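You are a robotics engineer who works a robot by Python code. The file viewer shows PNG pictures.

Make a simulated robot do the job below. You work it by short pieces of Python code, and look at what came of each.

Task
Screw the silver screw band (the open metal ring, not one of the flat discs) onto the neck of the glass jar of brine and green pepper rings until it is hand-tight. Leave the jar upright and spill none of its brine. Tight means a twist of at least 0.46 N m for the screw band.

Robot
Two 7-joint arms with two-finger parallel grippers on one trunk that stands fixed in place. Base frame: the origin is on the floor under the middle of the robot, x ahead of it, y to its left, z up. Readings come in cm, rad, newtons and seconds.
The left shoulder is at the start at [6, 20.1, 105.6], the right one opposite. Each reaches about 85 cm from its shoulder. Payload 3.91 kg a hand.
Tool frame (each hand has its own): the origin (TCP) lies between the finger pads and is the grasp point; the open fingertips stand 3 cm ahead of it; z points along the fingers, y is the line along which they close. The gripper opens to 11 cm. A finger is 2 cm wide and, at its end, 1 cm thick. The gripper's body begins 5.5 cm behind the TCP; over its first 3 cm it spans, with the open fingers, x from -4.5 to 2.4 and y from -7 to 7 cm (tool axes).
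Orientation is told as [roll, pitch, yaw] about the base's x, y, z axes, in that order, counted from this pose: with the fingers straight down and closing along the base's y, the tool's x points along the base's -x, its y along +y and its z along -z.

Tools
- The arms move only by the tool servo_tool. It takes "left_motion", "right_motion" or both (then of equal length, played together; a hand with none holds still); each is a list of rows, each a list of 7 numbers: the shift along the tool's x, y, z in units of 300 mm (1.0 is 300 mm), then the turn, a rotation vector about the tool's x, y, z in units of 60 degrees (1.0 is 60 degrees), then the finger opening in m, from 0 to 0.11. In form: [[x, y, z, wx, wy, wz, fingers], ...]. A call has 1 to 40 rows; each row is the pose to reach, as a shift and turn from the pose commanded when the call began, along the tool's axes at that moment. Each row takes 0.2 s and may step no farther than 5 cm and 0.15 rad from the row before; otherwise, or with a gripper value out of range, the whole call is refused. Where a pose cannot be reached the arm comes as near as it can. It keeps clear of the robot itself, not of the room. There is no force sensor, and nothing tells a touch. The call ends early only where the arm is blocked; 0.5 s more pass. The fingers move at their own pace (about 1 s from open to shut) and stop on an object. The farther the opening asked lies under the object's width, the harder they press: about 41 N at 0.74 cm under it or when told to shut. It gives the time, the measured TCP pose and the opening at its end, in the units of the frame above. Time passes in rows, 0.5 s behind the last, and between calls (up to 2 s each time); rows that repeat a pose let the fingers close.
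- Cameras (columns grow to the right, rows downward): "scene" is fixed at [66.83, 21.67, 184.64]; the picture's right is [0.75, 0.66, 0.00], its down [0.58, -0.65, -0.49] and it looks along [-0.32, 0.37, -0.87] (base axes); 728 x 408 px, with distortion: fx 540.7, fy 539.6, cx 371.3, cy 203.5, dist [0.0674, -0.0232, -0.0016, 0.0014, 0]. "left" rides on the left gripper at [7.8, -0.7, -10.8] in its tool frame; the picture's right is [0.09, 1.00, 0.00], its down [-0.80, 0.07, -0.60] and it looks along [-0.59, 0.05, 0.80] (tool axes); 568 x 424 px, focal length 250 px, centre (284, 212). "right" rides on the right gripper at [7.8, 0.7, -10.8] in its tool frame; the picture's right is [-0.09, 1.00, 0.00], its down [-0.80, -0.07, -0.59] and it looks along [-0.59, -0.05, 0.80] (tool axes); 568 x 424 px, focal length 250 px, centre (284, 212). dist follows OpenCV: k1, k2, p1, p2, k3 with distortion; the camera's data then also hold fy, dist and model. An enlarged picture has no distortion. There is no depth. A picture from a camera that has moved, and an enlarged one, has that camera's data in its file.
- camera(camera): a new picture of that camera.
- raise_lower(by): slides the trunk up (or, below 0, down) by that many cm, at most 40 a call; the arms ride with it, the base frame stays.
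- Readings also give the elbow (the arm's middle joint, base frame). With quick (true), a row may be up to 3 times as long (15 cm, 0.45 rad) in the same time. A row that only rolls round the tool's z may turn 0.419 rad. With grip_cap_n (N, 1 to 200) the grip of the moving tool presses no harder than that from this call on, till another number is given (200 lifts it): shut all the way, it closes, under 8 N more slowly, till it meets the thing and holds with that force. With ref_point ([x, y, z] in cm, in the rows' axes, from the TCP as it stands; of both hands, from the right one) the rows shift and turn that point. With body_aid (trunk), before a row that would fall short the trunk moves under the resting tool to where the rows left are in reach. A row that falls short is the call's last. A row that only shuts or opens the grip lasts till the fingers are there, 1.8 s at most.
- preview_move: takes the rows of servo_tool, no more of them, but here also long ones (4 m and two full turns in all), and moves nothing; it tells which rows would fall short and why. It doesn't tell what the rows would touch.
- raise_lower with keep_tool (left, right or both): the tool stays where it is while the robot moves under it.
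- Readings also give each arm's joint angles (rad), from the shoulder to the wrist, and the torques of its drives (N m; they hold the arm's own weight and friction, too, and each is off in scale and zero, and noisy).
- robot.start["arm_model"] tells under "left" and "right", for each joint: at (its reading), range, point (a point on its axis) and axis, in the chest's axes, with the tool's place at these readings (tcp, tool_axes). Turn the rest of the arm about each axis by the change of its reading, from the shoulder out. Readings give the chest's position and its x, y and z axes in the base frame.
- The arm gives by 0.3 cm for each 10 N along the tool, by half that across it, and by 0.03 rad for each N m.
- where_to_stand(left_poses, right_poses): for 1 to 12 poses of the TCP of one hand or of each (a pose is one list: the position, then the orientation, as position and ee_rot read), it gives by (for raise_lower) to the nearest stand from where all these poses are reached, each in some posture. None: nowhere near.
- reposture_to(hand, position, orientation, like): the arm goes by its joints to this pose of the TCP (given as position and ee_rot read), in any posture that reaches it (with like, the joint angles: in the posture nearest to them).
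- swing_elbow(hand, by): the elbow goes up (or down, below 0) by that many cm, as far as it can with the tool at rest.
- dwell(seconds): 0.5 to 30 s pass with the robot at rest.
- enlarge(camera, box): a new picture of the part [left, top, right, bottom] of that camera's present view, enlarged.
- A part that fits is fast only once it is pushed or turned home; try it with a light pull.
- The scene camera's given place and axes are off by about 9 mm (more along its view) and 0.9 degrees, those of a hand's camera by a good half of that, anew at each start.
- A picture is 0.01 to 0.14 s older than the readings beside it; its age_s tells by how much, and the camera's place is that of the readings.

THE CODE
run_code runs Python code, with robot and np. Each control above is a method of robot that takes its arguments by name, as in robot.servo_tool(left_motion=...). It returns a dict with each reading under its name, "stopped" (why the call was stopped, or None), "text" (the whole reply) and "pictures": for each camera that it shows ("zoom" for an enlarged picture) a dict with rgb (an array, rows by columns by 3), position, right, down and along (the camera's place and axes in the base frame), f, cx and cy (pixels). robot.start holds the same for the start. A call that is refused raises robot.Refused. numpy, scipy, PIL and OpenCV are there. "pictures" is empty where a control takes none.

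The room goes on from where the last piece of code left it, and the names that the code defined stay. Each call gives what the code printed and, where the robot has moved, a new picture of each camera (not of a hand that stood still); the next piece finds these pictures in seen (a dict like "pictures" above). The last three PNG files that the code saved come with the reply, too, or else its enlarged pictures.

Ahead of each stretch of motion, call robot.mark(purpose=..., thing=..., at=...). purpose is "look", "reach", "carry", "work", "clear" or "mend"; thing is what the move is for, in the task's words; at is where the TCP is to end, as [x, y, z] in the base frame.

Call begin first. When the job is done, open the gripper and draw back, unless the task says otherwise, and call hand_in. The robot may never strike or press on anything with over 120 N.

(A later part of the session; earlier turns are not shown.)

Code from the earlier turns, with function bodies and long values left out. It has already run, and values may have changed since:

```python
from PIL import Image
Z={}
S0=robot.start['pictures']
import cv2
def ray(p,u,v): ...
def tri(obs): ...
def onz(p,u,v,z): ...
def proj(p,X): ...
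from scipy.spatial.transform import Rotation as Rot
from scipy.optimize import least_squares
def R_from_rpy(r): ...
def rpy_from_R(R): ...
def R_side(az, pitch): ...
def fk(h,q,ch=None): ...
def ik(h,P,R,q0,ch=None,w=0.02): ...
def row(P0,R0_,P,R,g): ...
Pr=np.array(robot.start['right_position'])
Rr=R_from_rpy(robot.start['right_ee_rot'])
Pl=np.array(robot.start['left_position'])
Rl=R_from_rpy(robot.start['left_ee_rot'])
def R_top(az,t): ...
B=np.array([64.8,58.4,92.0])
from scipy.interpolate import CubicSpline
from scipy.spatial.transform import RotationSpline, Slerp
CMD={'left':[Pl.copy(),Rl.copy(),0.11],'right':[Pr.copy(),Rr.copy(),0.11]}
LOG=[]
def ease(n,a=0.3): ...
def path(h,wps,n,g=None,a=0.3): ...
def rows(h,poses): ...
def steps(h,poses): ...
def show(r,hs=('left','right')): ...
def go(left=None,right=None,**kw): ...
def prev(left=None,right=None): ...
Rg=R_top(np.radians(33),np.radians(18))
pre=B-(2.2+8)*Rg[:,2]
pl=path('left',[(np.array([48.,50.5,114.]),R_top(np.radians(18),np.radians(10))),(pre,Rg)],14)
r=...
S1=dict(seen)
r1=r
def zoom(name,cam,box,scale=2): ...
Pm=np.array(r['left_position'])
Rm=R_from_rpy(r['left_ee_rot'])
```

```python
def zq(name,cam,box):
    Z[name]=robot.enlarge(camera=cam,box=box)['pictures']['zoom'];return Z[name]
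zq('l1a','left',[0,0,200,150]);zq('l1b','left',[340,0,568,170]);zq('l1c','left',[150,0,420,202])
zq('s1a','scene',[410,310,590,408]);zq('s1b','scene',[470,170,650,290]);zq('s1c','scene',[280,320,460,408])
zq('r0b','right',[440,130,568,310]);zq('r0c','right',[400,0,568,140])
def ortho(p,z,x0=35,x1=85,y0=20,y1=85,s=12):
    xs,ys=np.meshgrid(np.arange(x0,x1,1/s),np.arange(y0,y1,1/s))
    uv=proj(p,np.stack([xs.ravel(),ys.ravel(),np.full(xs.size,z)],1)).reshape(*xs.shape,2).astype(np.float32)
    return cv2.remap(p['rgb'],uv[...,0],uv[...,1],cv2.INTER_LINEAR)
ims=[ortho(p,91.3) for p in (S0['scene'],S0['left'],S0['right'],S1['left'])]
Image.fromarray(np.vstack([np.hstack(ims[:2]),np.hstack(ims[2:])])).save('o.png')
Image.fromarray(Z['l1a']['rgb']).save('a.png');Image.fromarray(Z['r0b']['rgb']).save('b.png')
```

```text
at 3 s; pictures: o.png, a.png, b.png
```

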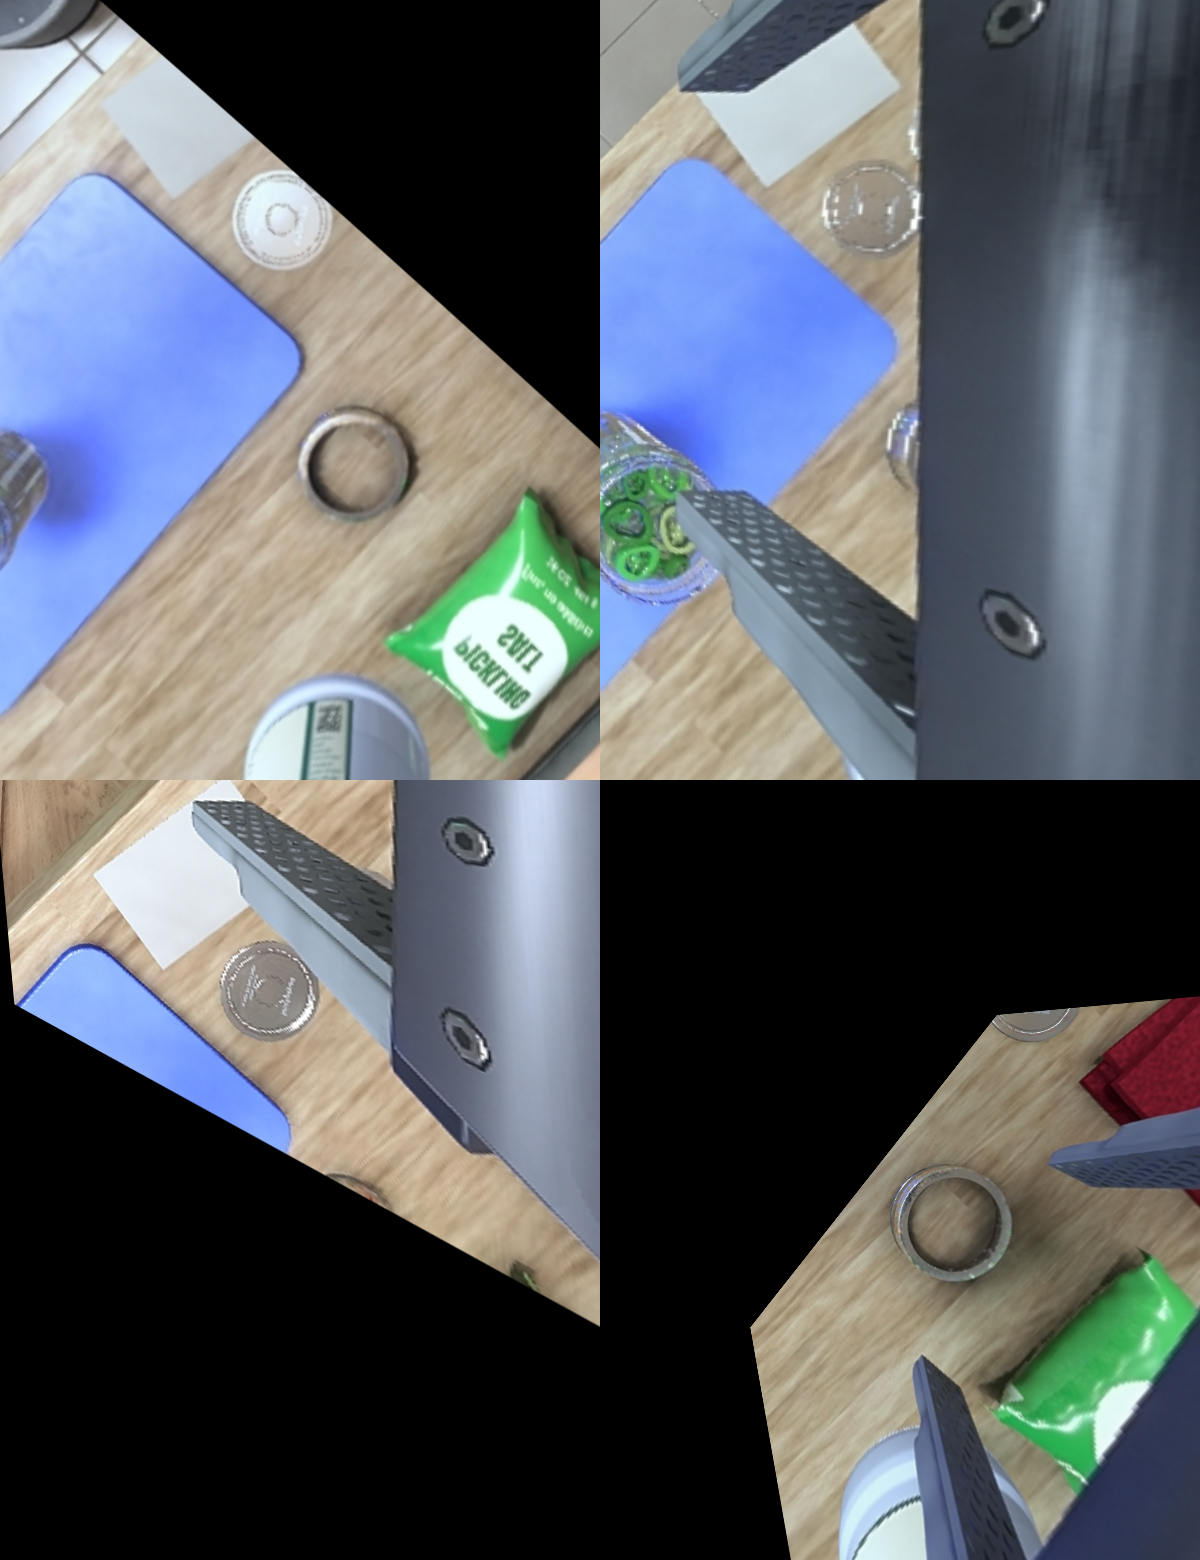

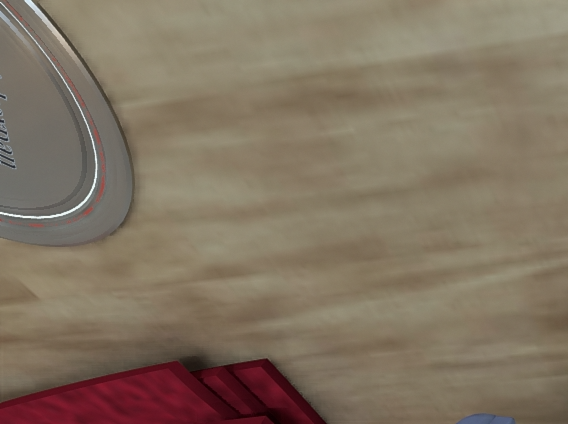

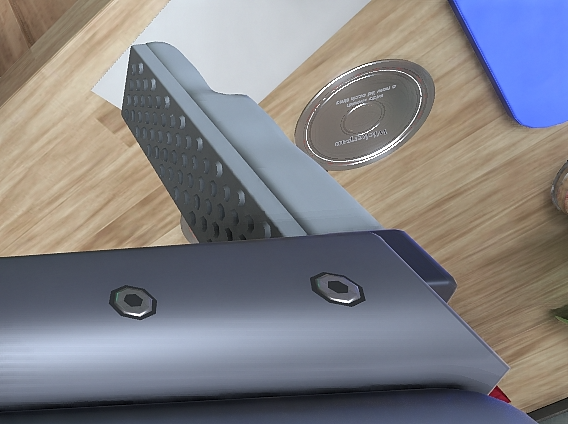

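```python
COR={'scene':np.zeros(6),'left':np.zeros(6),'right':np.zeros(6)}
def cor(p,c):
    M=np.stack([p['right'],p['down'],p['along']],1)
    U,_,Vt=np.linalg.svd(M);M=U@Vt
    M2=M@Rot.from_rotvec(c[3:]).as_matrix()
    q=dict(p);q['position']=p['position']+M@c[:3];q['right'],q['down'],q['along']=M2.T
    return q
def rays(p,uv):
    uv=np.atleast_2d(np.array(uv,float))
    if 'dist' in p:
        K=np.array([[p['f'],0,p['cx']],[0,p['fy'],p['cy']],[0,0,1]])
        xy=cv2.undistortPoints(uv[:,None,:],K,p['dist']).reshape(-1,2)
    else: xy=(uv-[p['cx'],p['cy']])/p['f']
    return p['along']+xy[:,:1]*p['right']+xy[:,1:]*p['down']
def onzs(p,uv,z):
    d=rays(p,uv);return p['position']+d*((z-p['position'][2])/d[:,2])[:,None]
X0,X1,Y0,Y1,SS=10,90,15,95,10
def ortho2(p,z):
    xs,ys=np.meshgrid(np.arange(X0,X1,1/SS),np.arange(Y0,Y1,1/SS))
    P=np.stack([xs.ravel(),ys.ravel(),np.full(xs.size,z)],1)
    uv=proj(p,P).reshape(*xs.shape,2).astype(np.float32)
    front=((P-p['position'])@p['along']>1).reshape(xs.shape)
    src=p['rgb']
    ppc=p['f']/abs(p['position'][2]-z)/1.2
    if ppc>14: src=cv2.GaussianBlur(src,(0,0),ppc/25)
    im=cv2.remap(src,uv[...,0],uv[...,1],cv2.INTER_LINEAR).astype(np.float32)
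    r_,g_,b_=im[...,0],im[...,1],im[...,2]
    m=(r_>b_+12)&(r_>=g_-3)&(g_>b_+3)&(r_>90)&(r_<1.45*g_)&front
    m&=(xs*.708+ys*.706>50.5)
    for c,rr in [((64.5,57.5),6.3),((57.7,37.7),5),((35,59),7)]: m&=np.hypot(xs-c[0],ys-c[1])>rr
    m=cv2.erode(m.astype(np.uint8),np.ones((5,5)))
    g=np.log(im.mean(2)+5);mf=m.astype(np.float32)
    hp=cv2.GaussianBlur(g,(0,0),1.0)-cv2.GaussianBlur(g*mf,(0,0),7)/(cv2.GaussianBlur(mf,(0,0),7)+1e-4)
    return hp*mf,m
def match(va,vb,z,S=20,H=18,thr=0.7,cache={}):
    (ca,pa),(cb,pb)=va,vb
    qa,qb=cor(pa,COR[ca]),cor(pb,COR[cb])
    (A,ma),(Bm,mb)=OC[id(pa)],OC[id(pb)]
    ua=[];ub=[]
    for y in range(H+S,A.shape[0]-H-S,14):
        for x in range(H+S,A.shape[1]-H-S,14):
            if ma[y-H:y+H+1,x-H:x+H+1].mean()<.97 or mb[y-H:y+H+1,x-H:x+H+1].mean()<.8:continue
            c=cv2.matchTemplate(Bm[y-H-S:y+H+S+1,x-H-S:x+H+S+1],A[y-H:y+H+1,x-H:x+H+1],cv2.TM_CCOEFF_NORMED)
            j,i=np.unravel_index(c.argmax(),c.shape)
            if c[j,i]<thr or min(i,j)==0 or max(i,j)==2*S:continue
            w=c[j-1:j+2,i-1:i+2];gx=(w[1,2]-w[1,0])/2;gy=(w[2,1]-w[0,1])/2
            Hs=np.array([[w[1,2]+w[1,0]-2*w[1,1],(w[2,2]+w[0,0]-w[0,2]-w[2,0])/4],[0,w[2,1]+w[0,1]-2*w[1,1]]]);Hs[1,0]=Hs[0,1]
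            if np.linalg.eigvalsh(Hs).max()>-0.004:continue
            d=-np.linalg.solve(Hs,[gx,gy])
            if abs(d).max()>1.5:continue
            ua.append([X0+x/SS,Y0+y/SS,z]);ub.append([X0+(x+i-S+d[0])/SS,Y0+(y+j-S+d[1])/SS,z])
    if len(ua)<2:return None
    return (va,proj(qa,np.array(ua)),vb,proj(qb,np.array(ub)))
V=[('scene',S0['scene'])]+[('scene',Z[k]) for k in('band','disc','s1a','s1b','s1c')]+[('left',S0['left']),('left',Z['ldisc']),('left',S1['left']),('right',S0['right']),('right',Z['rdisc']),('right',Z['r0b']),('right',Z['r0c'])]
def allmatch(z,S):
    global OC
    OC={id(p):ortho2(cor(p,COR[c]),z) for c,p in V}
    M=[]
    for i in range(len(V)):
        for j in range(i+1,len(V)):
            if np.linalg.norm(V[i][1]['position']-V[j][1]['position'])<1:continue
            m=match(V[i],V[j],z,S)
            if m:M.append(m)
    return M
PTS=[[('scene',Z['disc'],335,166),('left',Z['ldisc'],211,183),('right',Z['rdisc'],406,133)],
     [('scene',Z['disc'],68,217),('right',Z['rdisc'],304,42)],
     [('scene',Z['disc'],550,297),('left',Z['ldisc'],237,280),('right',Z['rdisc'],385,254)],
     [('scene',Z['jar'],362,114),('left',Z['ljar'],393,238)],[('scene',Z['jar'],286,178),('left',Z['ljar'],248,225)],[('scene',Z['jar'],315,140),('left',Z['ljar'],324,215)]]
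def trires(obs,C):
    A=np.zeros((3,3));b=np.zeros(3);rs=[ray(cor(p,C[c]),u,v) for c,p,u,v in obs]
    for o,d in rs:
        M=np.eye(3)-np.outer(d,d);A+=M;b+=M@o
    X=np.linalg.solve(A,b)
    return X,np.concatenate([(np.eye(3)-np.outer(d,d))@(X-o) for o,d in rs])
SIG={'scene':np.r_[.55,.55,.9,[np.radians(.55)]*3],'left':np.r_[.35,.35,.5,[np.radians(.35)]*3]};SIG['right']=SIG['left']
def ba(M,z,extra=None,xe=[]):
    def un(x):return {'scene':x[:6],'left':x[6:12],'right':x[12:18]}
    def f(x):
        C=un(x);res=[C[k]/SIG[k] for k in C]
        for (ca,pa),ua,(cb,pb),ub in M:
            res.append((onzs(cor(pa,C[ca]),ua,x[18])-onzs(cor(pb,C[cb]),ub,x[18]))[:,:2].ravel()/0.15)
        for o in PTS:res.append(trires(o,C)[1]/0.07)
        if extra:res.append(extra(C,x[18],x[19:]))
        return np.concatenate(res)
    s=least_squares(f,np.r_[COR['scene'],COR['left'],COR['right'],z,xe],loss='soft_l1',x_scale='jac')
    COR.update(un(s.x));sd=np.sqrt(np.diag(np.linalg.inv(s.jac.T@s.jac)))
    for i,k in enumerate(COR):print(k,COR[k][:3].round(2),np.degrees(COR[k][3:]).round(2),'sd',sd[6*i:6*i+3].round(2))
    print('z',s.x[18].round(2),sd[18].round(2),'med res',np.median(abs(s.fun)).round(2),'extra',s.x[19:].round(3),sd[19:].round(2))
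    return s.x[18],s.x[19:],s
zc=91.3
for S in (22,8,5):
    M=allmatch(zc,S);print([(m[0][0][0]+m[2][0][0],len(m[1])) for m in M])
    zc,_,s=ba(M,zc)
for o in PTS:print(trires(o,COR)[0].round(2),abs(trires(o,COR)[1]).max().round(2))
print(proj(cor(S1['left'],COR['left']),[Pm+Rm@np.array([x,y,3]) for y in(-5.5,5.5) for x in (1,-1)]))
```

```text
[('sl', 146), ('sl', 3), ('sl', 39), ('sr', 47), ('sr', 34), ('sr', 46), ('sl', 27), ('sr', 37), ('sr', 28), ('sr', 37), ('sl', 21), ('sr', 4), ('sr', 4), ('sr', 4), ('ll', 19), ('ll', 5), ('lr', 13), ('lr', 11), ('lr', 14)]
scene [0.14 0.14 1.49] [-0.53 -0.47  0.06] sd [0.32 0.29 0.45]
left [0.33 0.3  0.73] [-0.06 -0.36  0.47] sd [0.23 0.34 0.34]
right [-0.06  0.4  -0.02] [-0.05 -0.61  0.38] sd [0.27 0.39 0.34]
z 90.99 0.45 med res 0.18 extra [] []
[('sl', 184), ('sl', 4), ('sl', 119), ('sr', 58), ('sr', 43), ('sr', 59), ('sl', 6), ('sl', 28), ('sr', 45), ('sr', 40), ('sr', 46), ('sl', 18), ('sl', 6), ('sr', 3), ('sr', 3), ('sr', 3), ('ll', 19), ('ll', 3), ('lr', 17), ('lr', 13), ('lr', 17)]
scene [0.06 0.16 1.45] [-0.54 -0.36  0.05] sd [0.3  0.26 0.44]
left [0.33 0.36 0.81] [-0.03 -0.3   0.5 ] sd [0.22 0.33 0.33]
right [-0.05  0.38  0.03] [-0.09 -0.62  0.43] sd [0.26 0.38 0.33]
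z 90.91 0.44 med res 0.13 extra [] []
[('sl', 181), ('sl', 5), ('sl', 126), ('sr', 58), ('sr', 45), ('sr', 59), ('sl', 8), ('sl', 26), ('sr', 42), ('sr', 40), ('sr', 45), ('sl', 19), ('sl', 8), ('sr', 3), ('sr', 3), ('sr', 3), ('ll', 17), ('lr', 17), ('lr', 13), ('lr', 17)]
scene [0.05 0.19 1.55] [-0.54 -0.33  0.03] sd [0.3  0.27 0.45]
left [0.37 0.27 0.92] [-0.04 -0.27  0.5 ] sd [0.22 0.32 0.33]
right [-0.11  0.39  0.  ] [-0.03 -0.64  0.36] sd [0.26 0.37 0.33]
z 90.76 0.43 med res 0.12 extra [] []
[49.54 35.91 90.7 ] 0.05
[43.45 28.03 90.5 ] 0.0
[58.49 37.62 90.83] 0.04
[ 34.86  60.4  102.19] 0.02
[ 34.68  55.71 102.54] 0.0
[ 34.27  58.   102.33] 0.01
[[180.65694534 151.15631429]
 [186.13191201 182.27322613]
 [372.98182848 165.20376699]
 [363.80417371 194.26840272]]
at 3 s; pictures: none, as the robot has not moved
```

```python
zoom('rf1','right',[140,145,240,225])
zoom('rf2','right',[350,130,450,210])
Image.fromarray(Z['band']['rgb']).resize((1456,818),Image.LANCZOS).save('band2.png')
```

```text
rf1 {'position': array([ 35.87,   8.99, 125.55]), 'right': array([ 0.0881,  0.9961, -0.002 ]), 'down': array([ 0.8024, -0.0698,  0.5928]), 'along': array([ 0.5903, -0.054 , -0.8054]), 'f': 1326.1, 'cx': 782.2, 'cy': 355.1, 'age_s': 0.028, 'rgb': (424, 568, 3)}
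rf2 {'position': array([ 35.87,   8.99, 125.55]), 'right': array([ 0.0881,  0.9961, -0.002 ]), 'down': array([ 0.8024, -0.0698,  0.5928]), 'along': array([ 0.5903, -0.054 , -0.8054]), 'f': 1326.1, 'cx': -330.8, 'cy': 434.6, 'age_s': 0.028, 'rgb': (424, 568, 3)}
at 3 s; pictures: rf1.png, rf2.png, band2.png
```

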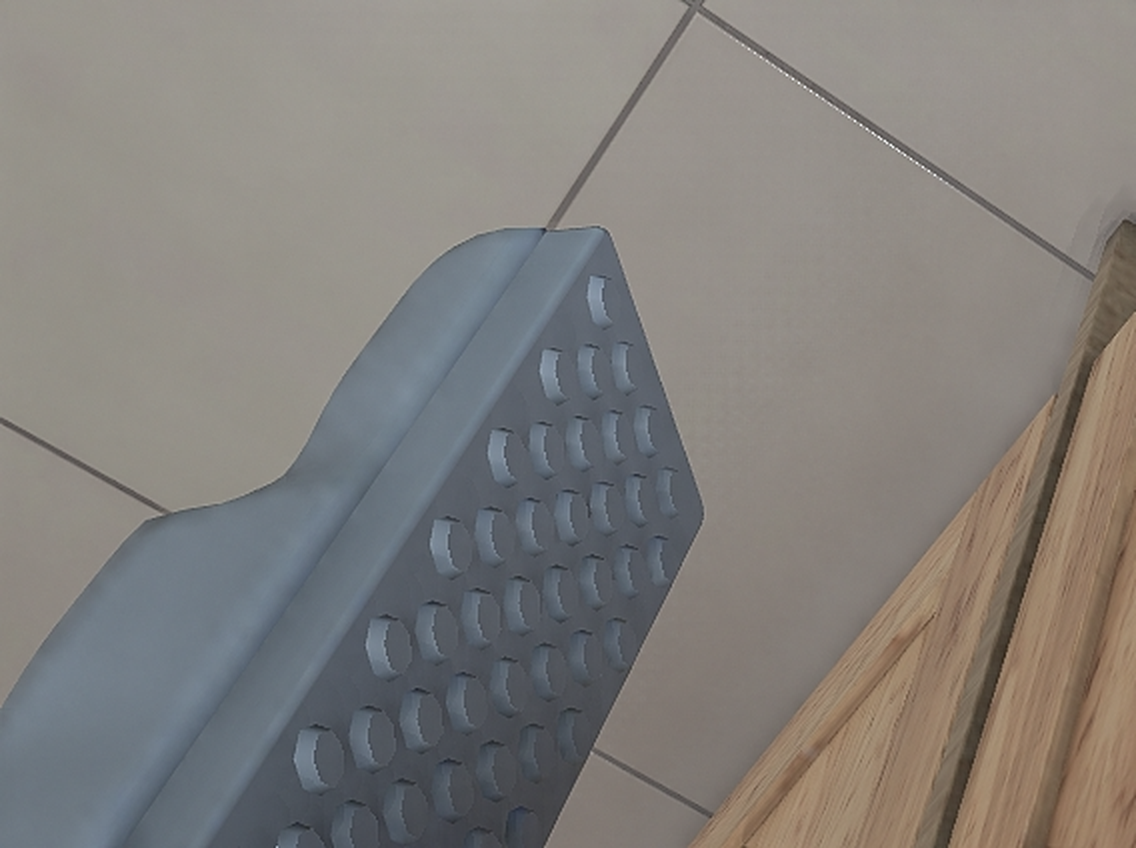

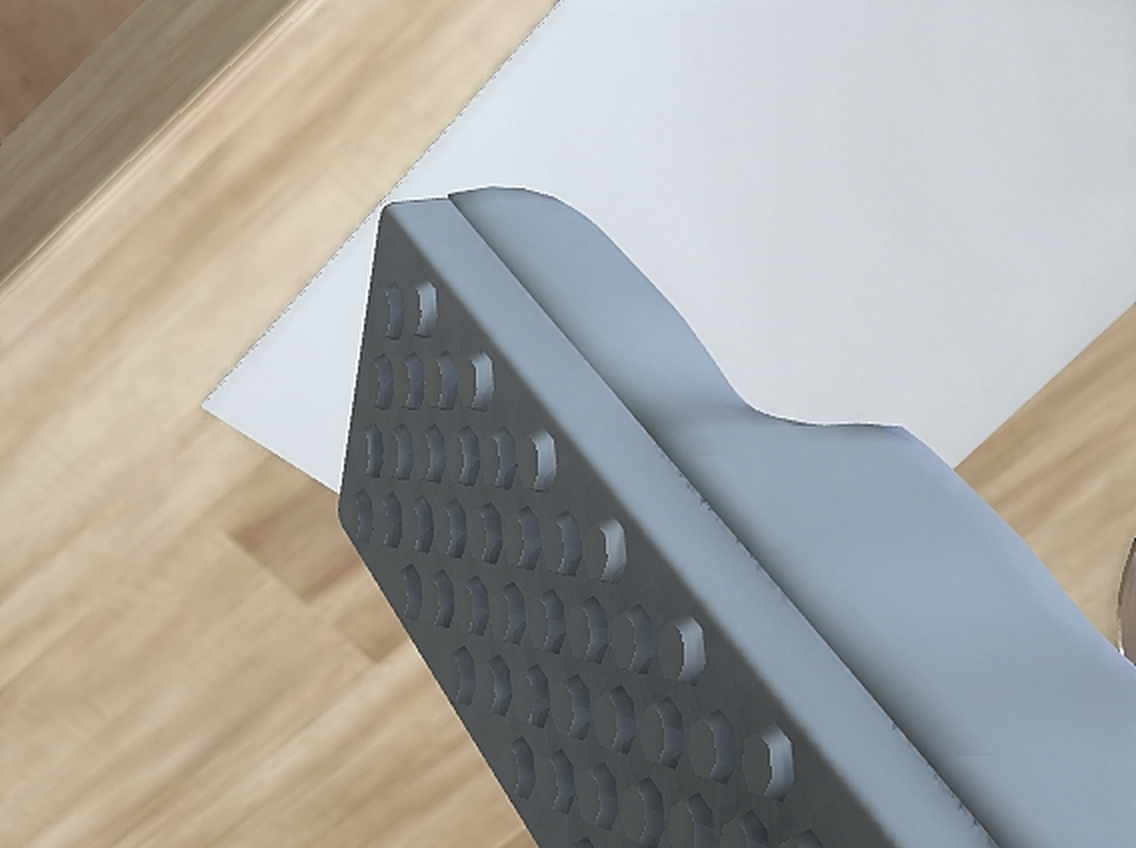

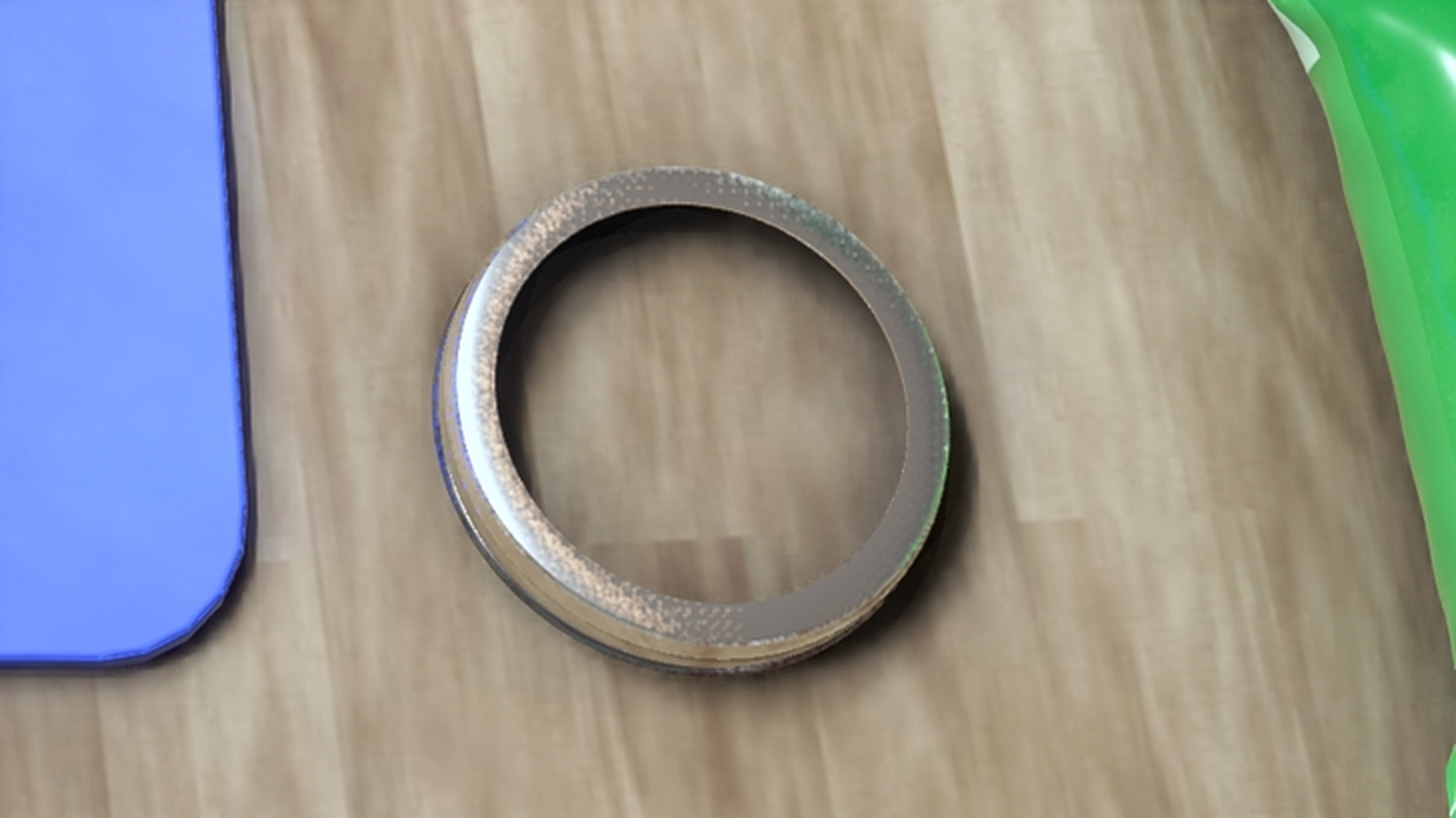

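```python
Prm=np.array(r1['right_position']);Rrm=R_from_rpy(r1['right_ee_rot'])
FT=[('left',Z['lf1'],Pm,Rm,(1,-1),(589,184)),('left',Z['lf1'],Pm,Rm,(-1,-1),(644,515)),('left',Z['lf2'],Pm,Rm,(1,1),(379,188)),('left',Z['lf2'],Pm,Rm,(-1,1),(280,495)),
    ('right',Z['rf1'],Prm,Rrm,(1,-1),(606,223)),('right',Z['rf1'],Prm,Rrm,(-1,-1),(706,516)),('right',Z['rf2'],Prm,Rrm,(1,1),(383,202)),('right',Z['rf2'],Prm,Rrm,(-1,1),(337,520))]
BI=[('left',Z['lband'],np.array([(545,218),(450,232),(350,287),(280,370),(253,470),(275,578),(350,680),(450,740),(590,764),(720,737),(820,655),(869,510),(845,395),(780,305),(680,243)])/2),
    ('scene',Z['band'],np.array([(680,204),(600,221),(535,272),(497,380),(515,470),(570,548),(650,595),(730,603),(820,578),(880,520),(907,420),(885,330),(830,260),(760,217)])/2)]
def extra(C,z,e):
    hw,hg,tz,bx,by,bh,br=e[:7]
    res=[[(hw-1)/.06,(hg-5.53)/.06,(tz-3)/.07]]
    for c,p,P,R,(sx,sy),uv in FT:
        res.append((proj(cor(p,C[c]),P+R@np.array([sx*hw,sy*hg,tz]))[0]-np.array(uv)/2)/3.)
    for c,p,uv in BI:
        X=onzs(cor(p,C[c]),uv,z+bh);res.append((np.hypot(X[:,0]-bx,X[:,1]-by)-br)/.05)
    return np.concatenate(res)
zc,e,s=ba(M,zc,extra,[1,5.5,3,64.8,57.5,1.7,3.7])
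print(s.fun[-(29+16+3):].round(1))
pb=cor(Z['lband'],COR['left'])
for uv,h in [((189,440),e[5]-.15),((935,470),e[5]-.15),((600,802),e[5]-.1),((555,55),0.1),((230,255),.1),((880,240),.1)]:
    X=onzs(pb,np.array(uv)/2,zc+h)[0];print(uv,np.hypot(*(X[:2]-e[3:5])).round(2))
```

```text
scene [0.22 0.36 1.41] [-0.57 -0.33 -0.26] sd [0.21 0.24 0.13]
left [0.15 0.4  1.11] [-0.22 -0.05  0.38] sd [0.03 0.06 0.11]
right [0.15 0.59 0.62] [-0.3  -0.47  0.24] sd [0.03 0.06 0.12]
z 90.81 0.12 med res 0.15 extra [ 0.976  5.511  2.979 64.593 57.456  1.544  3.666] [0.02 0.04 0.07 0.08 0.06 0.05 0.02]
[-0.4 -0.3 -0.3 -0.4  0.1 -0.3 -0.1 -0.  -0.6 -0.4 -0.7  0.2  0.2  0.3
  0.2  0.2  0.   0.2  0.3  0.  -0.1 -0.8 -0.5 -0.1 -0.1  0.2  0.2  0.5
  2.   1.2  0.3  0.6  0.9  0.5 -1.1 -1.2 -1.3 -0.7  0.5  1.9  1.8 -0.1
 -0.5 -0.8 -0.9 -0.3 -0.3 -0.1]
(189, 440) 4.42
(935, 470) 4.47
(600, 802) 4.5
(555, 55) 4.6
(230, 255) 4.51
(880, 240) 4.55
at 3 s; pictures: none, as the robot has not moved
```

```python
Rg=R_top(np.radians(33),np.radians(16))
Bg=np.array([64.6,57.46,91.9])
tip_z=zc+0.2+np.sin(np.radians(16))
dz=3-(Bg[2]-tip_z)/np.cos(np.radians(16))
Pg=Bg-dz*Rg[:,2];print(dz,Pg)
err=Pm-CMD['left'][0]
pl=path('left',[(Pg-err*np.array([1,1,.6]),Rg)],7)
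if prev(left=pl):
    robot.mark(purpose='reach',thing='silver screw band',at=[float(x) for x in Pg])
    r=go(left=pl);show(r,['left'])
    zoom('lband2','left',[170,120,400,270])
```

```text
2.3582003771427305 [64.05485732 57.10598021 94.16684769]
steps (np.float64(1.4664192759297507), 0.006495746933224934)
every row is in reach
left pos [63.9  56.87 94.58] err [-0.08 -0.13  0.54] roterr [-0.0028  0.0008  0.0035] open 11.0 
  q [0.471, 1.028, -0.105, 0.471, -0.232, 1.19, 0.068] 
  tau [-4.13, -14.4, 0.42, -5.87, 0.01, -0.23, -0.04] elbow [31.85, 38.48, 117.57]
t 6.0 stopped None chest [0.34, 0.22, 105.5]
lband2 {'position': array([ 55.52,  50.72, 102.75]), 'right': array([-0.6136,  0.7891, -0.0268]), 'down': array([0.4696, 0.3921, 0.791 ]), 'along': array([ 0.6348,  0.4729, -0.6112]), 'f': 617.9, 'cx': 281.5, 'cy': 254.0, 'age_s': 0.026, 'rgb': (424, 568, 3)}
at 6 s; pictures: scene, left, lband2.png
```

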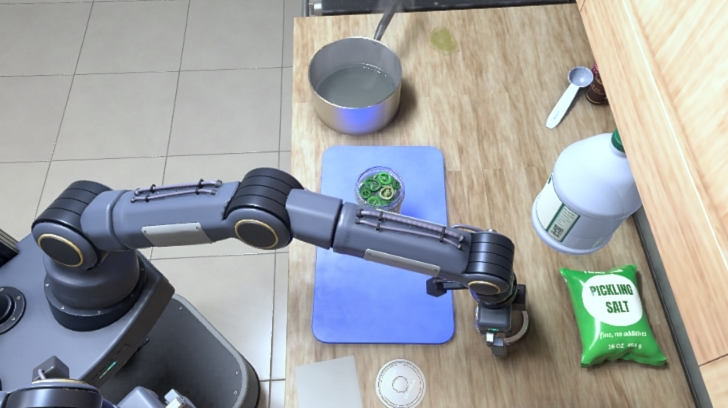

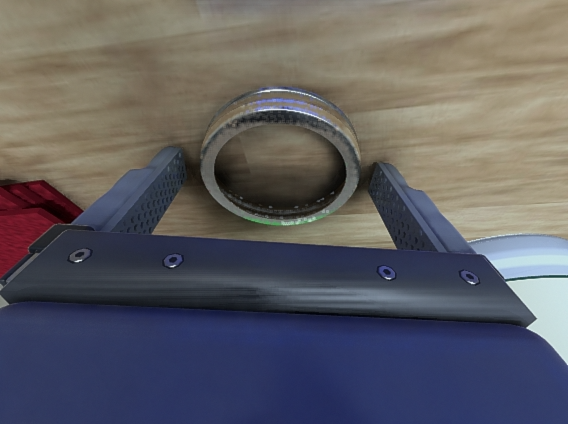

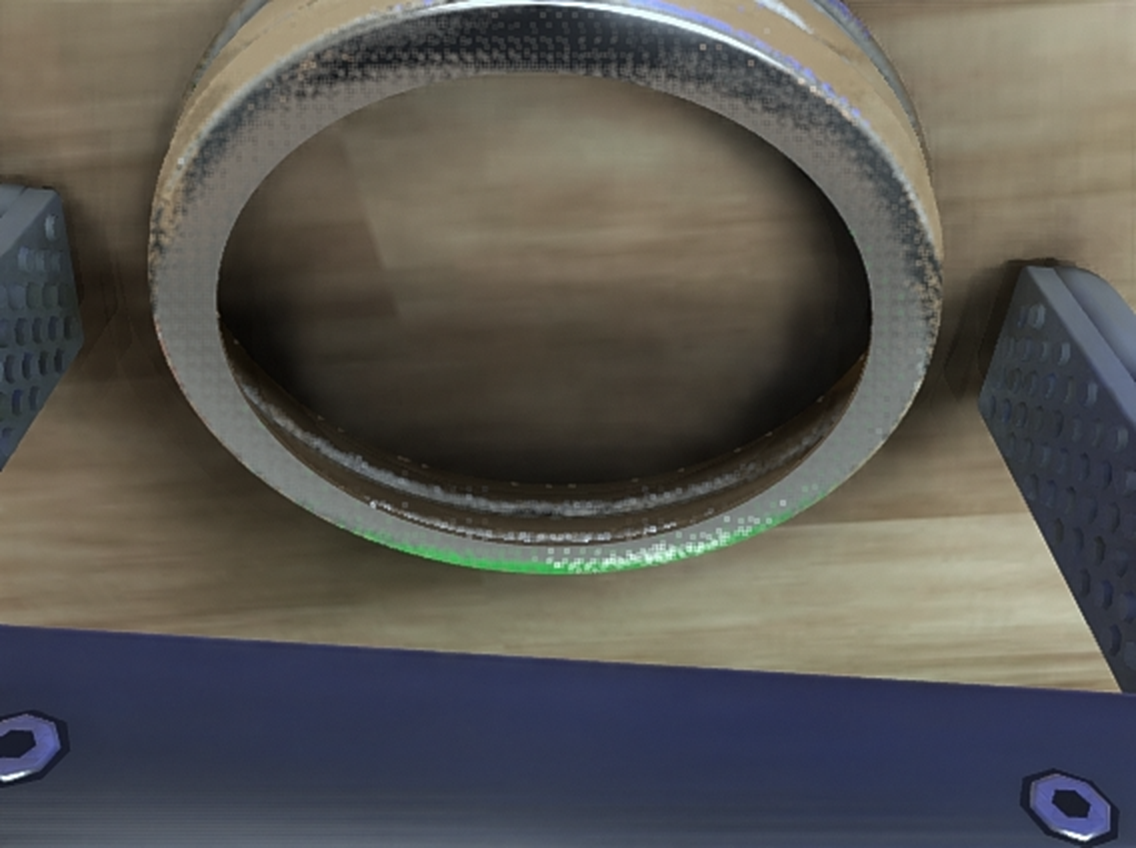

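```python
c=robot.camera(camera='left');print(c['text']);print(c.keys())
S2=dict(seen);print(c['pictures']['left']['position'],S2['left']['position'],r['pictures']['left']['position'] if 'left' in r['pictures'] else None)
V.append(('left',c['pictures']['left']))
BI.append(('left',Z['lband2'],np.array([(540,72),(430,84),(330,124),(255,190),(217,290),(240,390),(300,460),(400,517),(550,546),(700,525),(800,465),(860,385),(873,310),(850,225),(790,155),(680,93)])/2))
M=allmatch(zc,6);print([(m[0][0][0]+m[2][0][0],len(m[1])) for m in M])
zc,e,s=ba(M,zc,extra,e)
print(s.fun[-(29+16):].round(1))
```

```text
taken
dict_keys(['stopped', 'text', 'taken', 'pictures'])
[ 55.52  50.72 102.75] [ 55.52  50.72 102.75] None
[('sl', 179), ('sl', 4), ('sl', 124), ('sr', 61), ('sr', 45), ('sr', 60), ('sl', 40), ('sl', 8), ('sl', 25), ('sr', 46), ('sr', 41), ('sr', 46), ('sl', 12), ('sl', 19), ('sl', 7), ('sr', 4), ('sr', 4), ('sr', 4), ('ll', 18), ('ll', 8), ('lr', 18), ('lr', 13), ('lr', 17), ('ll', 45), ('rl', 8), ('rl', 8), ('rl', 8)]
scene [0.26 0.09 1.31] [-0.74 -0.39 -0.31] sd [0.2  0.22 0.12]
left [0.18 0.38 1.08] [-0.3  -0.12  0.28] sd [0.03 0.05 0.1 ]
right [0.16 0.57 0.6 ] [-0.41 -0.5   0.21] sd [0.03 0.06 0.11]
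z 90.82 0.1 med res 0.16 extra [ 0.978  5.514  2.972 64.595 57.399  1.628  3.671] [0.02 0.04 0.07 0.07 0.05 0.04 0.01]
[ 0.1 -0.3 -1.4 -1.4 -1.3 -1.4 -1.1 -0.8 -0.2  1.7  1.3  0.8  1.2  1.4
  0.9 -1.4 -1.7 -1.8 -1.1  0.1  1.6  1.8  0.  -0.2 -0.5 -0.6 -0.2 -0.3
 -0.3  0.   0.2  0.4  0.5  0.6  0.9  0.7  0.5  0.6  1.4 -0.2 -0.4 -0.6
 -0.1 -0.   0.5]
at 6 s; pictures: none, as the robot has not moved
```

```python
def meas(r,h='left'):return np.array(r[h+'_position']),R_from_rpy(r[h+'_ee_rot'])
Bg=np.array([e[3],e[4],91.9]);Pg=Bg-dz*Rg[:,2]
Pm2,Rm2=meas(r);d=Pg-Pm2;print(d)
P0=CMD['left'][0]
pl=[(P0+d*.6,Rg,.104),(P0+d,Rg,.098),(P0+d,Rg,0.0)]
robot.mark(purpose='reach',thing='silver screw band',at=[float(x) for x in Pg])
r=go(left=pl,grip_cap_n=25);show(r,['left'])
zoom('lband3','left',[165,75,395,247])
```

```text
[ 0.14939561  0.1745445  -0.41315231]
left pos [63.96 57.16 94.22] err [-0.17 -0.01  0.59] roterr [-0.0004 -0.0012  0.0008] open 8.95 
  q [0.475, 1.044, -0.105, 0.447, -0.232, 1.196, 0.066] 
  tau [-3.95, -13.09, 0.19, -4.91, 0.06, -0.02, -0.03] elbow [31.96, 38.39, 117.2]
t 7.4 stopped None chest [0.32, 0.2, 105.5]
lband3 {'position': array([ 55.53,  50.92, 102.43]), 'right': array([-0.6169,  0.7867, -0.0247]), 'down': array([0.4671, 0.3912, 0.793 ]), 'along': array([ 0.6335,  0.4776, -0.6088]), 'f': 616.8, 'cx': 293.9, 'cy': 337.7, 'age_s': 0.042, 'rgb': (424, 568, 3)}
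at 7 s; pictures: scene, left, lband3.png
```

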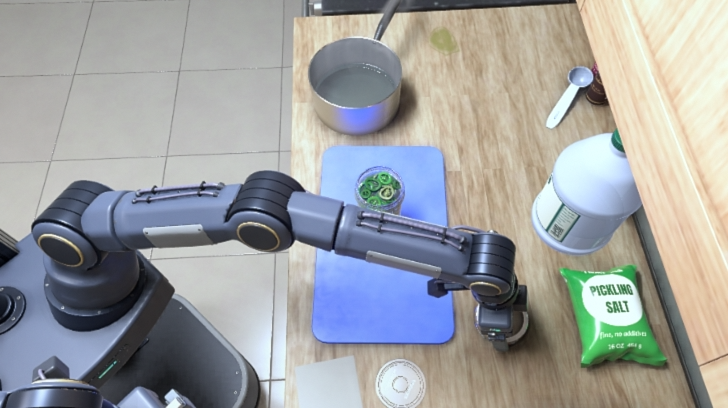

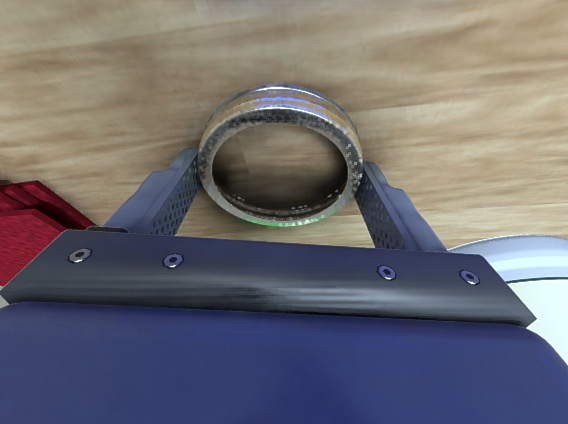

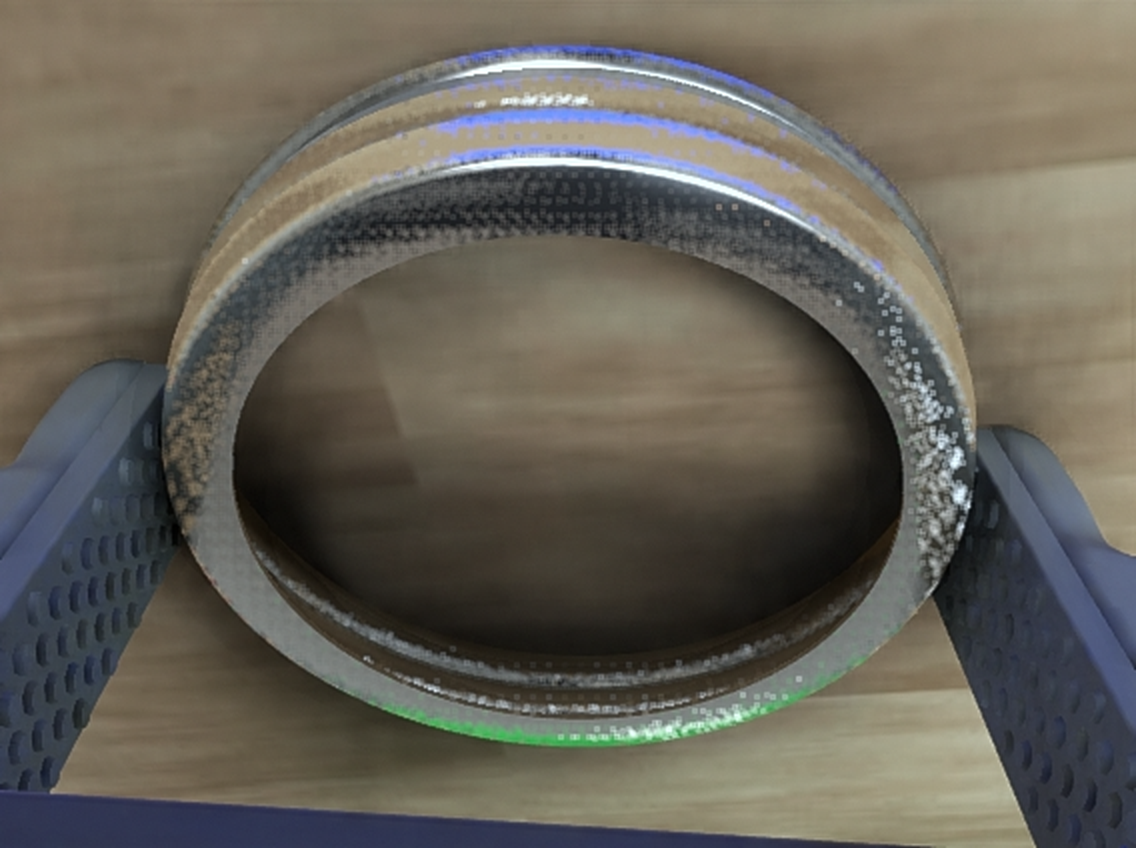

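```python
Pm3,Rm3=meas(r)
uv=np.array([(560,235),(450,245),(350,284),(275,350),(234,450),(250,545),(310,625),(420,692),(575,720),(720,700),(830,635),(890,550),(903,480),(880,385),(815,315),(700,256)])/2
pb=cor(Z['lband3'],COR['left'])
def fitcirc(p,uv,r,c0,tilt=False):
    def f(x):
        n=np.array([x[3],x[4],1.]) if tilt else np.array([0,0,1.]);n/=np.linalg.norm(n)
        d=rays(p,uv);t=((x[:3]-p['position'])@n)/(d@n);X=p['position']+d*t[:,None]
        return np.linalg.norm(X-x[:3],axis=1)-r
    s=least_squares(f,np.r_[c0,0,0] if tilt else c0);return s.x,np.std(s.fun)
print(fitcirc(pb,uv,e[6],[64.6,57.4,92.4]),fitcirc(pb,uv,e[6],[64.6,57.4,92.4],True))
Btop=fitcirc(pb,uv,e[6],[64.6,57.4,92.4])[0]
bt_tool=Rm3.T@(Btop-Pm3);n_tool=Rm3.T@np.array([0,0,1.]);print('band top in tool',bt_tool,n_tool)
js=np.array([(715,97),(560,132),(440,213),(383,320),(375,420),(415,535),(500,622),(635,678),(760,685),(880,648),(985,560),(1045,440),(1035,300),(960,195),(850,125)])/2
ps=cor(Z['jar6'],COR['scene']);plj=cor(Z['ljar'],COR['left'])
def circ(c,r,n=200):
    a=np.linspace(0,2*np.pi,n);return np.stack([c[0]+r*np.cos(a),c[1]+r*np.sin(a),np.full(n,c[2])],1)
def overlay(p,curves,name,s=2,dots=True):
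    im=cv2.resize(p['rgb'],None,fx=s,fy=s,interpolation=cv2.INTER_CUBIC)
    cols=[(255,0,0),(255,255,0),(0,255,255),(255,0,255),(0,255,0)]
    for k,cv in enumerate(curves):
        for u,v in proj(p,cv)*s:
            if abs(u)<1e4 and abs(v)<1e4:cv2.circle(im,(int(round(u)),int(round(v))),1,cols[k%5],-1)
    Image.fromarray(im).save(name)
cs=[]
for z in (102.5,103.2,103.9):
    X=onzs(ps,js,z);s_=least_squares(lambda x:np.hypot(X[:,0]-x[0],X[:,1]-x[1])-x[2],[35,58,4]);print(z,s_.x,np.std(s_.fun))
    cs.append(circ([*s_.x[:2],z],s_.x[2],100))
overlay(plj,cs,'a.png')
Image.fromarray(Z['ljar']['rgb']).resize((1136,848),Image.LANCZOS).save('b.png')
```

```text
(array([64.38629306, 57.47910989, 92.49426108]), np.float64(0.0277567704358313)) (array([ 6.44365921e+01,  5.75144994e+01,  9.24180956e+01, -1.23354484e-02,
       -1.02129583e-02]), np.float64(0.018056938248208556))
band top in tool [-0.03374466  0.03670428  1.80533815] [-0.27635565 -0.00096106 -0.96105496]
102.5 [35.73416552 58.34560341  3.96824288] 0.023481511003642666
103.2 [36.00154773 58.03358099  3.93392831] 0.023278459378061646
103.9 [36.26892994 57.72155856  3.89961373] 0.02307540775248103
at 7 s; pictures: a.png, b.png
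```

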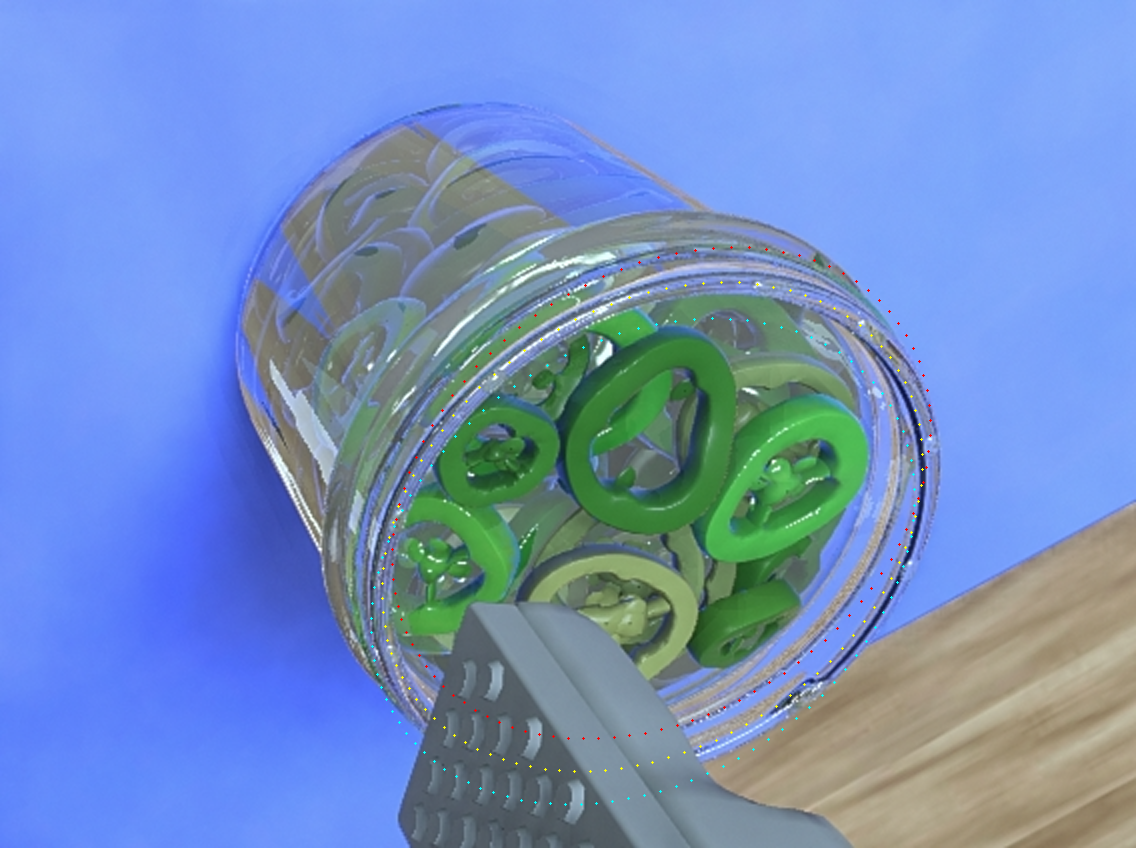

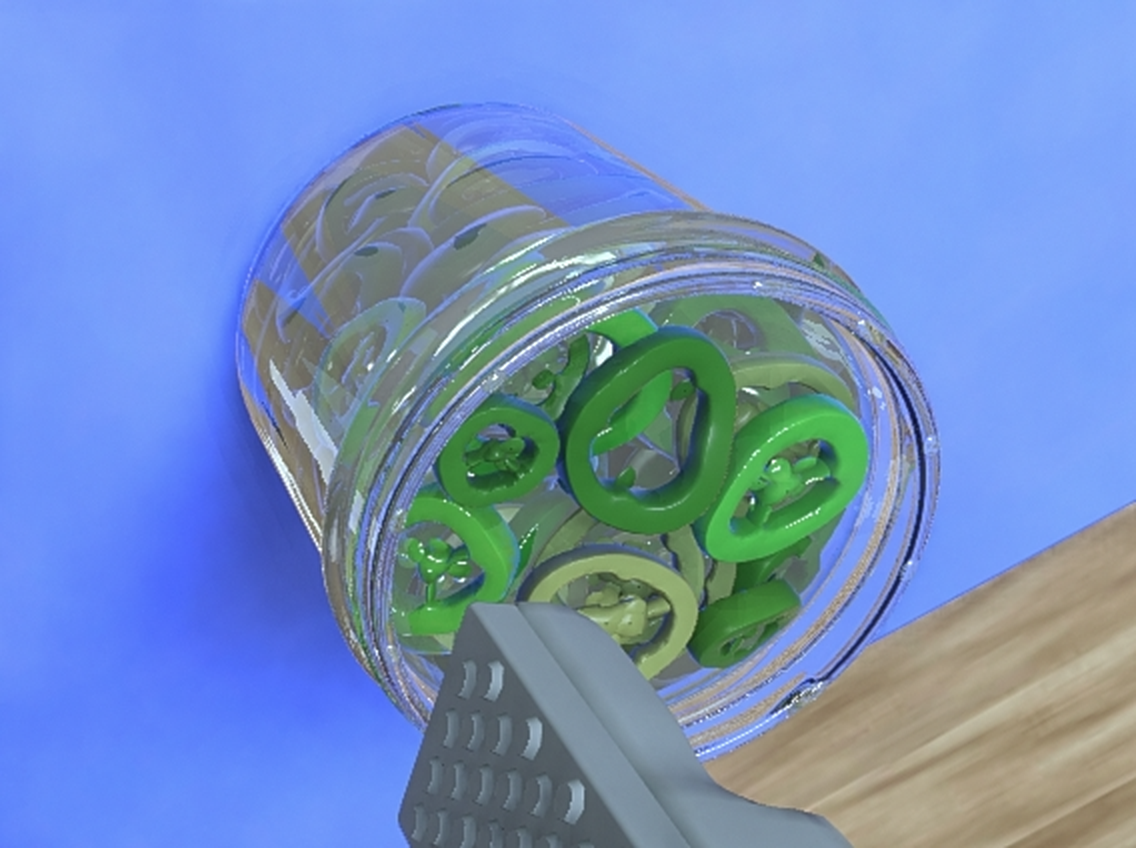

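```python
JR=np.array([36.0,58.03,103.2]);BH=1.65;TILT=np.radians(16)
bt=np.array([-0.03,0.0,1.80])
def band_pose(top,az,g=0.0):
    R=R_top(az,TILT);return (np.array(top)-R@bt,R,g)
N=28
top0=CMD['left'][0]+CMD['left'][1]@bt
top1=JR+[0,0,BH+3.0]
cs=CubicSpline([0,.2,.55,1],[top0,top0+[-2.0,-.6,7],[50,57,109],top1],bc_type='natural')
AZ1=np.radians(200)
sp=ease(N,.3);t=np.arange(1,N+1)/N
sa=np.r_[np.zeros(4),ease(N-4,.18)]
pl=[band_pose(cs(sp[i]),np.radians(33)+(AZ1-np.radians(33))*sa[i]) for i in range(N)]
AZR=np.radians(69);Rs_=R_side(AZR,np.radians(5))
JG=np.array([JR[0],JR[1],97.3])
preR=JG-11*Rs_[:,2]
P0,R0r,_=CMD['right']
csr=CubicSpline([0,.55,1],[P0,[34,30,104.5],preR],bc_type='natural');slr=Slerp([0,1],Rot.from_matrix([R0r,Rs_]))
spr=np.r_[np.zeros(4),ease(N-4,.3)];sar=np.r_[np.zeros(2),ease(N-6,.25),np.ones(4)]
pr=[(csr(spr[i]),slr(min(1,sar[i])).as_matrix(),.11) for i in range(N)]
prev(left=pl,right=pr)
ql=np.array(r['left_joint angles']);qr=np.array(r['right_joint angles'])
def seg(a,b,n=12):return a+np.linspace(0,1,n)[:,None]*(b-a)
for i in range(N):
    ql,el=ik('left',*pl[i][:2],ql);qr,er=ik('right',*pr[i][:2],qr)
    Pa,Ra,A=fk('left',ql);Pb,Rb,Bq=fk('right',qr)
    a=np.vstack([seg(A[1],A[3]),seg(A[3],A[5]),seg(A[5],Pa),Pa+Ra@[7.8,0,-10.8]]);b=np.vstack([seg(Bq[1],Bq[3]),seg(Bq[3],Bq[5]),seg(Bq[5],Pb),Pb+Rb@[7.8,0,-10.8]])
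    if i%2==1:print(i,pl[i][0].round(1),ql.round(2),round(el,2),'|',pr[i][0].round(1),qr.round(2),round(er,2),np.linalg.norm(a[:,None]-b[None],axis=2).min().round(1))
```

```text
steps (np.float64(2.2478451363262137), 0.14111634853165173)
steps (np.float64(2.5862332627102083), 0.12856853208754462)
every row is in reach
1 [64.  57.1 94.4] [ 0.48  1.07 -0.1   0.4  -0.23  1.22  0.06] 0.0 | [ 43.9   8.5 114.8] [-0.8   0.73 -0.06  1.07 -0.21  1.59  0.78] 0.0 29.9
3 [63.8 56.9 96. ] [ 0.47  1.04 -0.1   0.41 -0.23  1.24  0.06] 0.0 | [ 43.9   8.5 114.8] [-0.78  0.73 -0.05  1.07 -0.16  1.57  0.81] 0.0 29.9
5 [63.2 56.7 98.3] [ 0.44  1.   -0.13  0.43 -0.24  1.27  0.17] 0.0 | [ 43.2   9.6 114.2] [-0.75  0.71 -0.04  1.11 -0.06  1.52  0.91] 0.0 28.7
7 [ 61.8  56.4 101.4] [ 0.39  0.93 -0.19  0.48 -0.26  1.31  0.41] 0.0 | [ 42.   11.9 113.1] [-0.71  0.69 -0.02  1.2   0.1   1.38  1.03] 0.0 26.1
9 [ 59.1  56.3 104.6] [ 0.34  0.85 -0.27  0.56 -0.28  1.37  0.69] 0.0 | [ 40.1  15.3 111.3] [-0.69  0.68  0.01  1.34  0.27  1.16  1.14] 0.0 22.5
11 [ 55.8  56.3 107.5] [ 0.29  0.76 -0.34  0.64 -0.29  1.43  0.95] 0.0 | [ 38.   19.6 109.2] [-0.68  0.69  0.07  1.49  0.45  0.9   1.2 ] 0.0 19.1
13 [ 52.1  56.4 109.8] [ 0.26  0.69 -0.41  0.7  -0.3   1.5   1.19] 0.0 | [ 36.1  23.8 107.2] [-0.64  0.73  0.18  1.61  0.67  0.6   1.17] 0.0 16.8
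15 [ 48.6  56.6 111.3] [ 0.24  0.63 -0.47  0.75 -0.29  1.57  1.43] 0.0 | [ 34.6  28.  105.3] [-0.48  0.87  0.49  1.7   0.9   0.23  1.02] 0.0 15.7
17 [ 45.5  56.9 111.8] [ 0.24  0.6  -0.52  0.79 -0.27  1.63  1.65] 0.0 | [ 33.5  32.3 103.6] [-0.24  1.24  0.98  1.73  0.67 -0.27  1.06] 0.0 15.3
19 [ 42.7  57.2 111.6] [ 0.25  0.57 -0.58  0.83 -0.23  1.67  1.88] 0.0 | [ 32.8  36.6 102. ] [-0.24  1.58  1.18  1.68  0.34 -0.57  1.23] 0.0 15.9
21 [ 40.2  57.6 111. ] [ 0.27  0.56 -0.62  0.86 -0.18  1.7   2.1 ] 0.0 | [ 32.4  40.9 100.5] [-0.33  1.8   1.26  1.56  0.11 -0.7   1.34] 0.0 17.3
23 [ 38.3  57.9 110.3] [ 0.3   0.55 -0.66  0.87 -0.1   1.73  2.32] 0.0 | [32.2 44.4 99.4] [-0.42  1.9   1.31  1.41 -0.   -0.71  1.41] 0.0 18.3
25 [ 37.1  58.1 109.8] [ 0.33  0.55 -0.69  0.88 -0.04  1.76  2.5 ] 0.0 | [32.1 46.7 98.6] [-0.49  1.92  1.33  1.31 -0.02 -0.67  1.43] 0.0 16.8
27 [ 36.5  58.2 109.6] [ 0.34  0.55 -0.71  0.89 -0.01  1.76  2.57] 0.0 | [32.1 47.8 98.3] [-0.52  1.94  1.33  1.25 -0.03 -0.65  1.44] 0.0 16.0
at 7 s; pictures: scene
```

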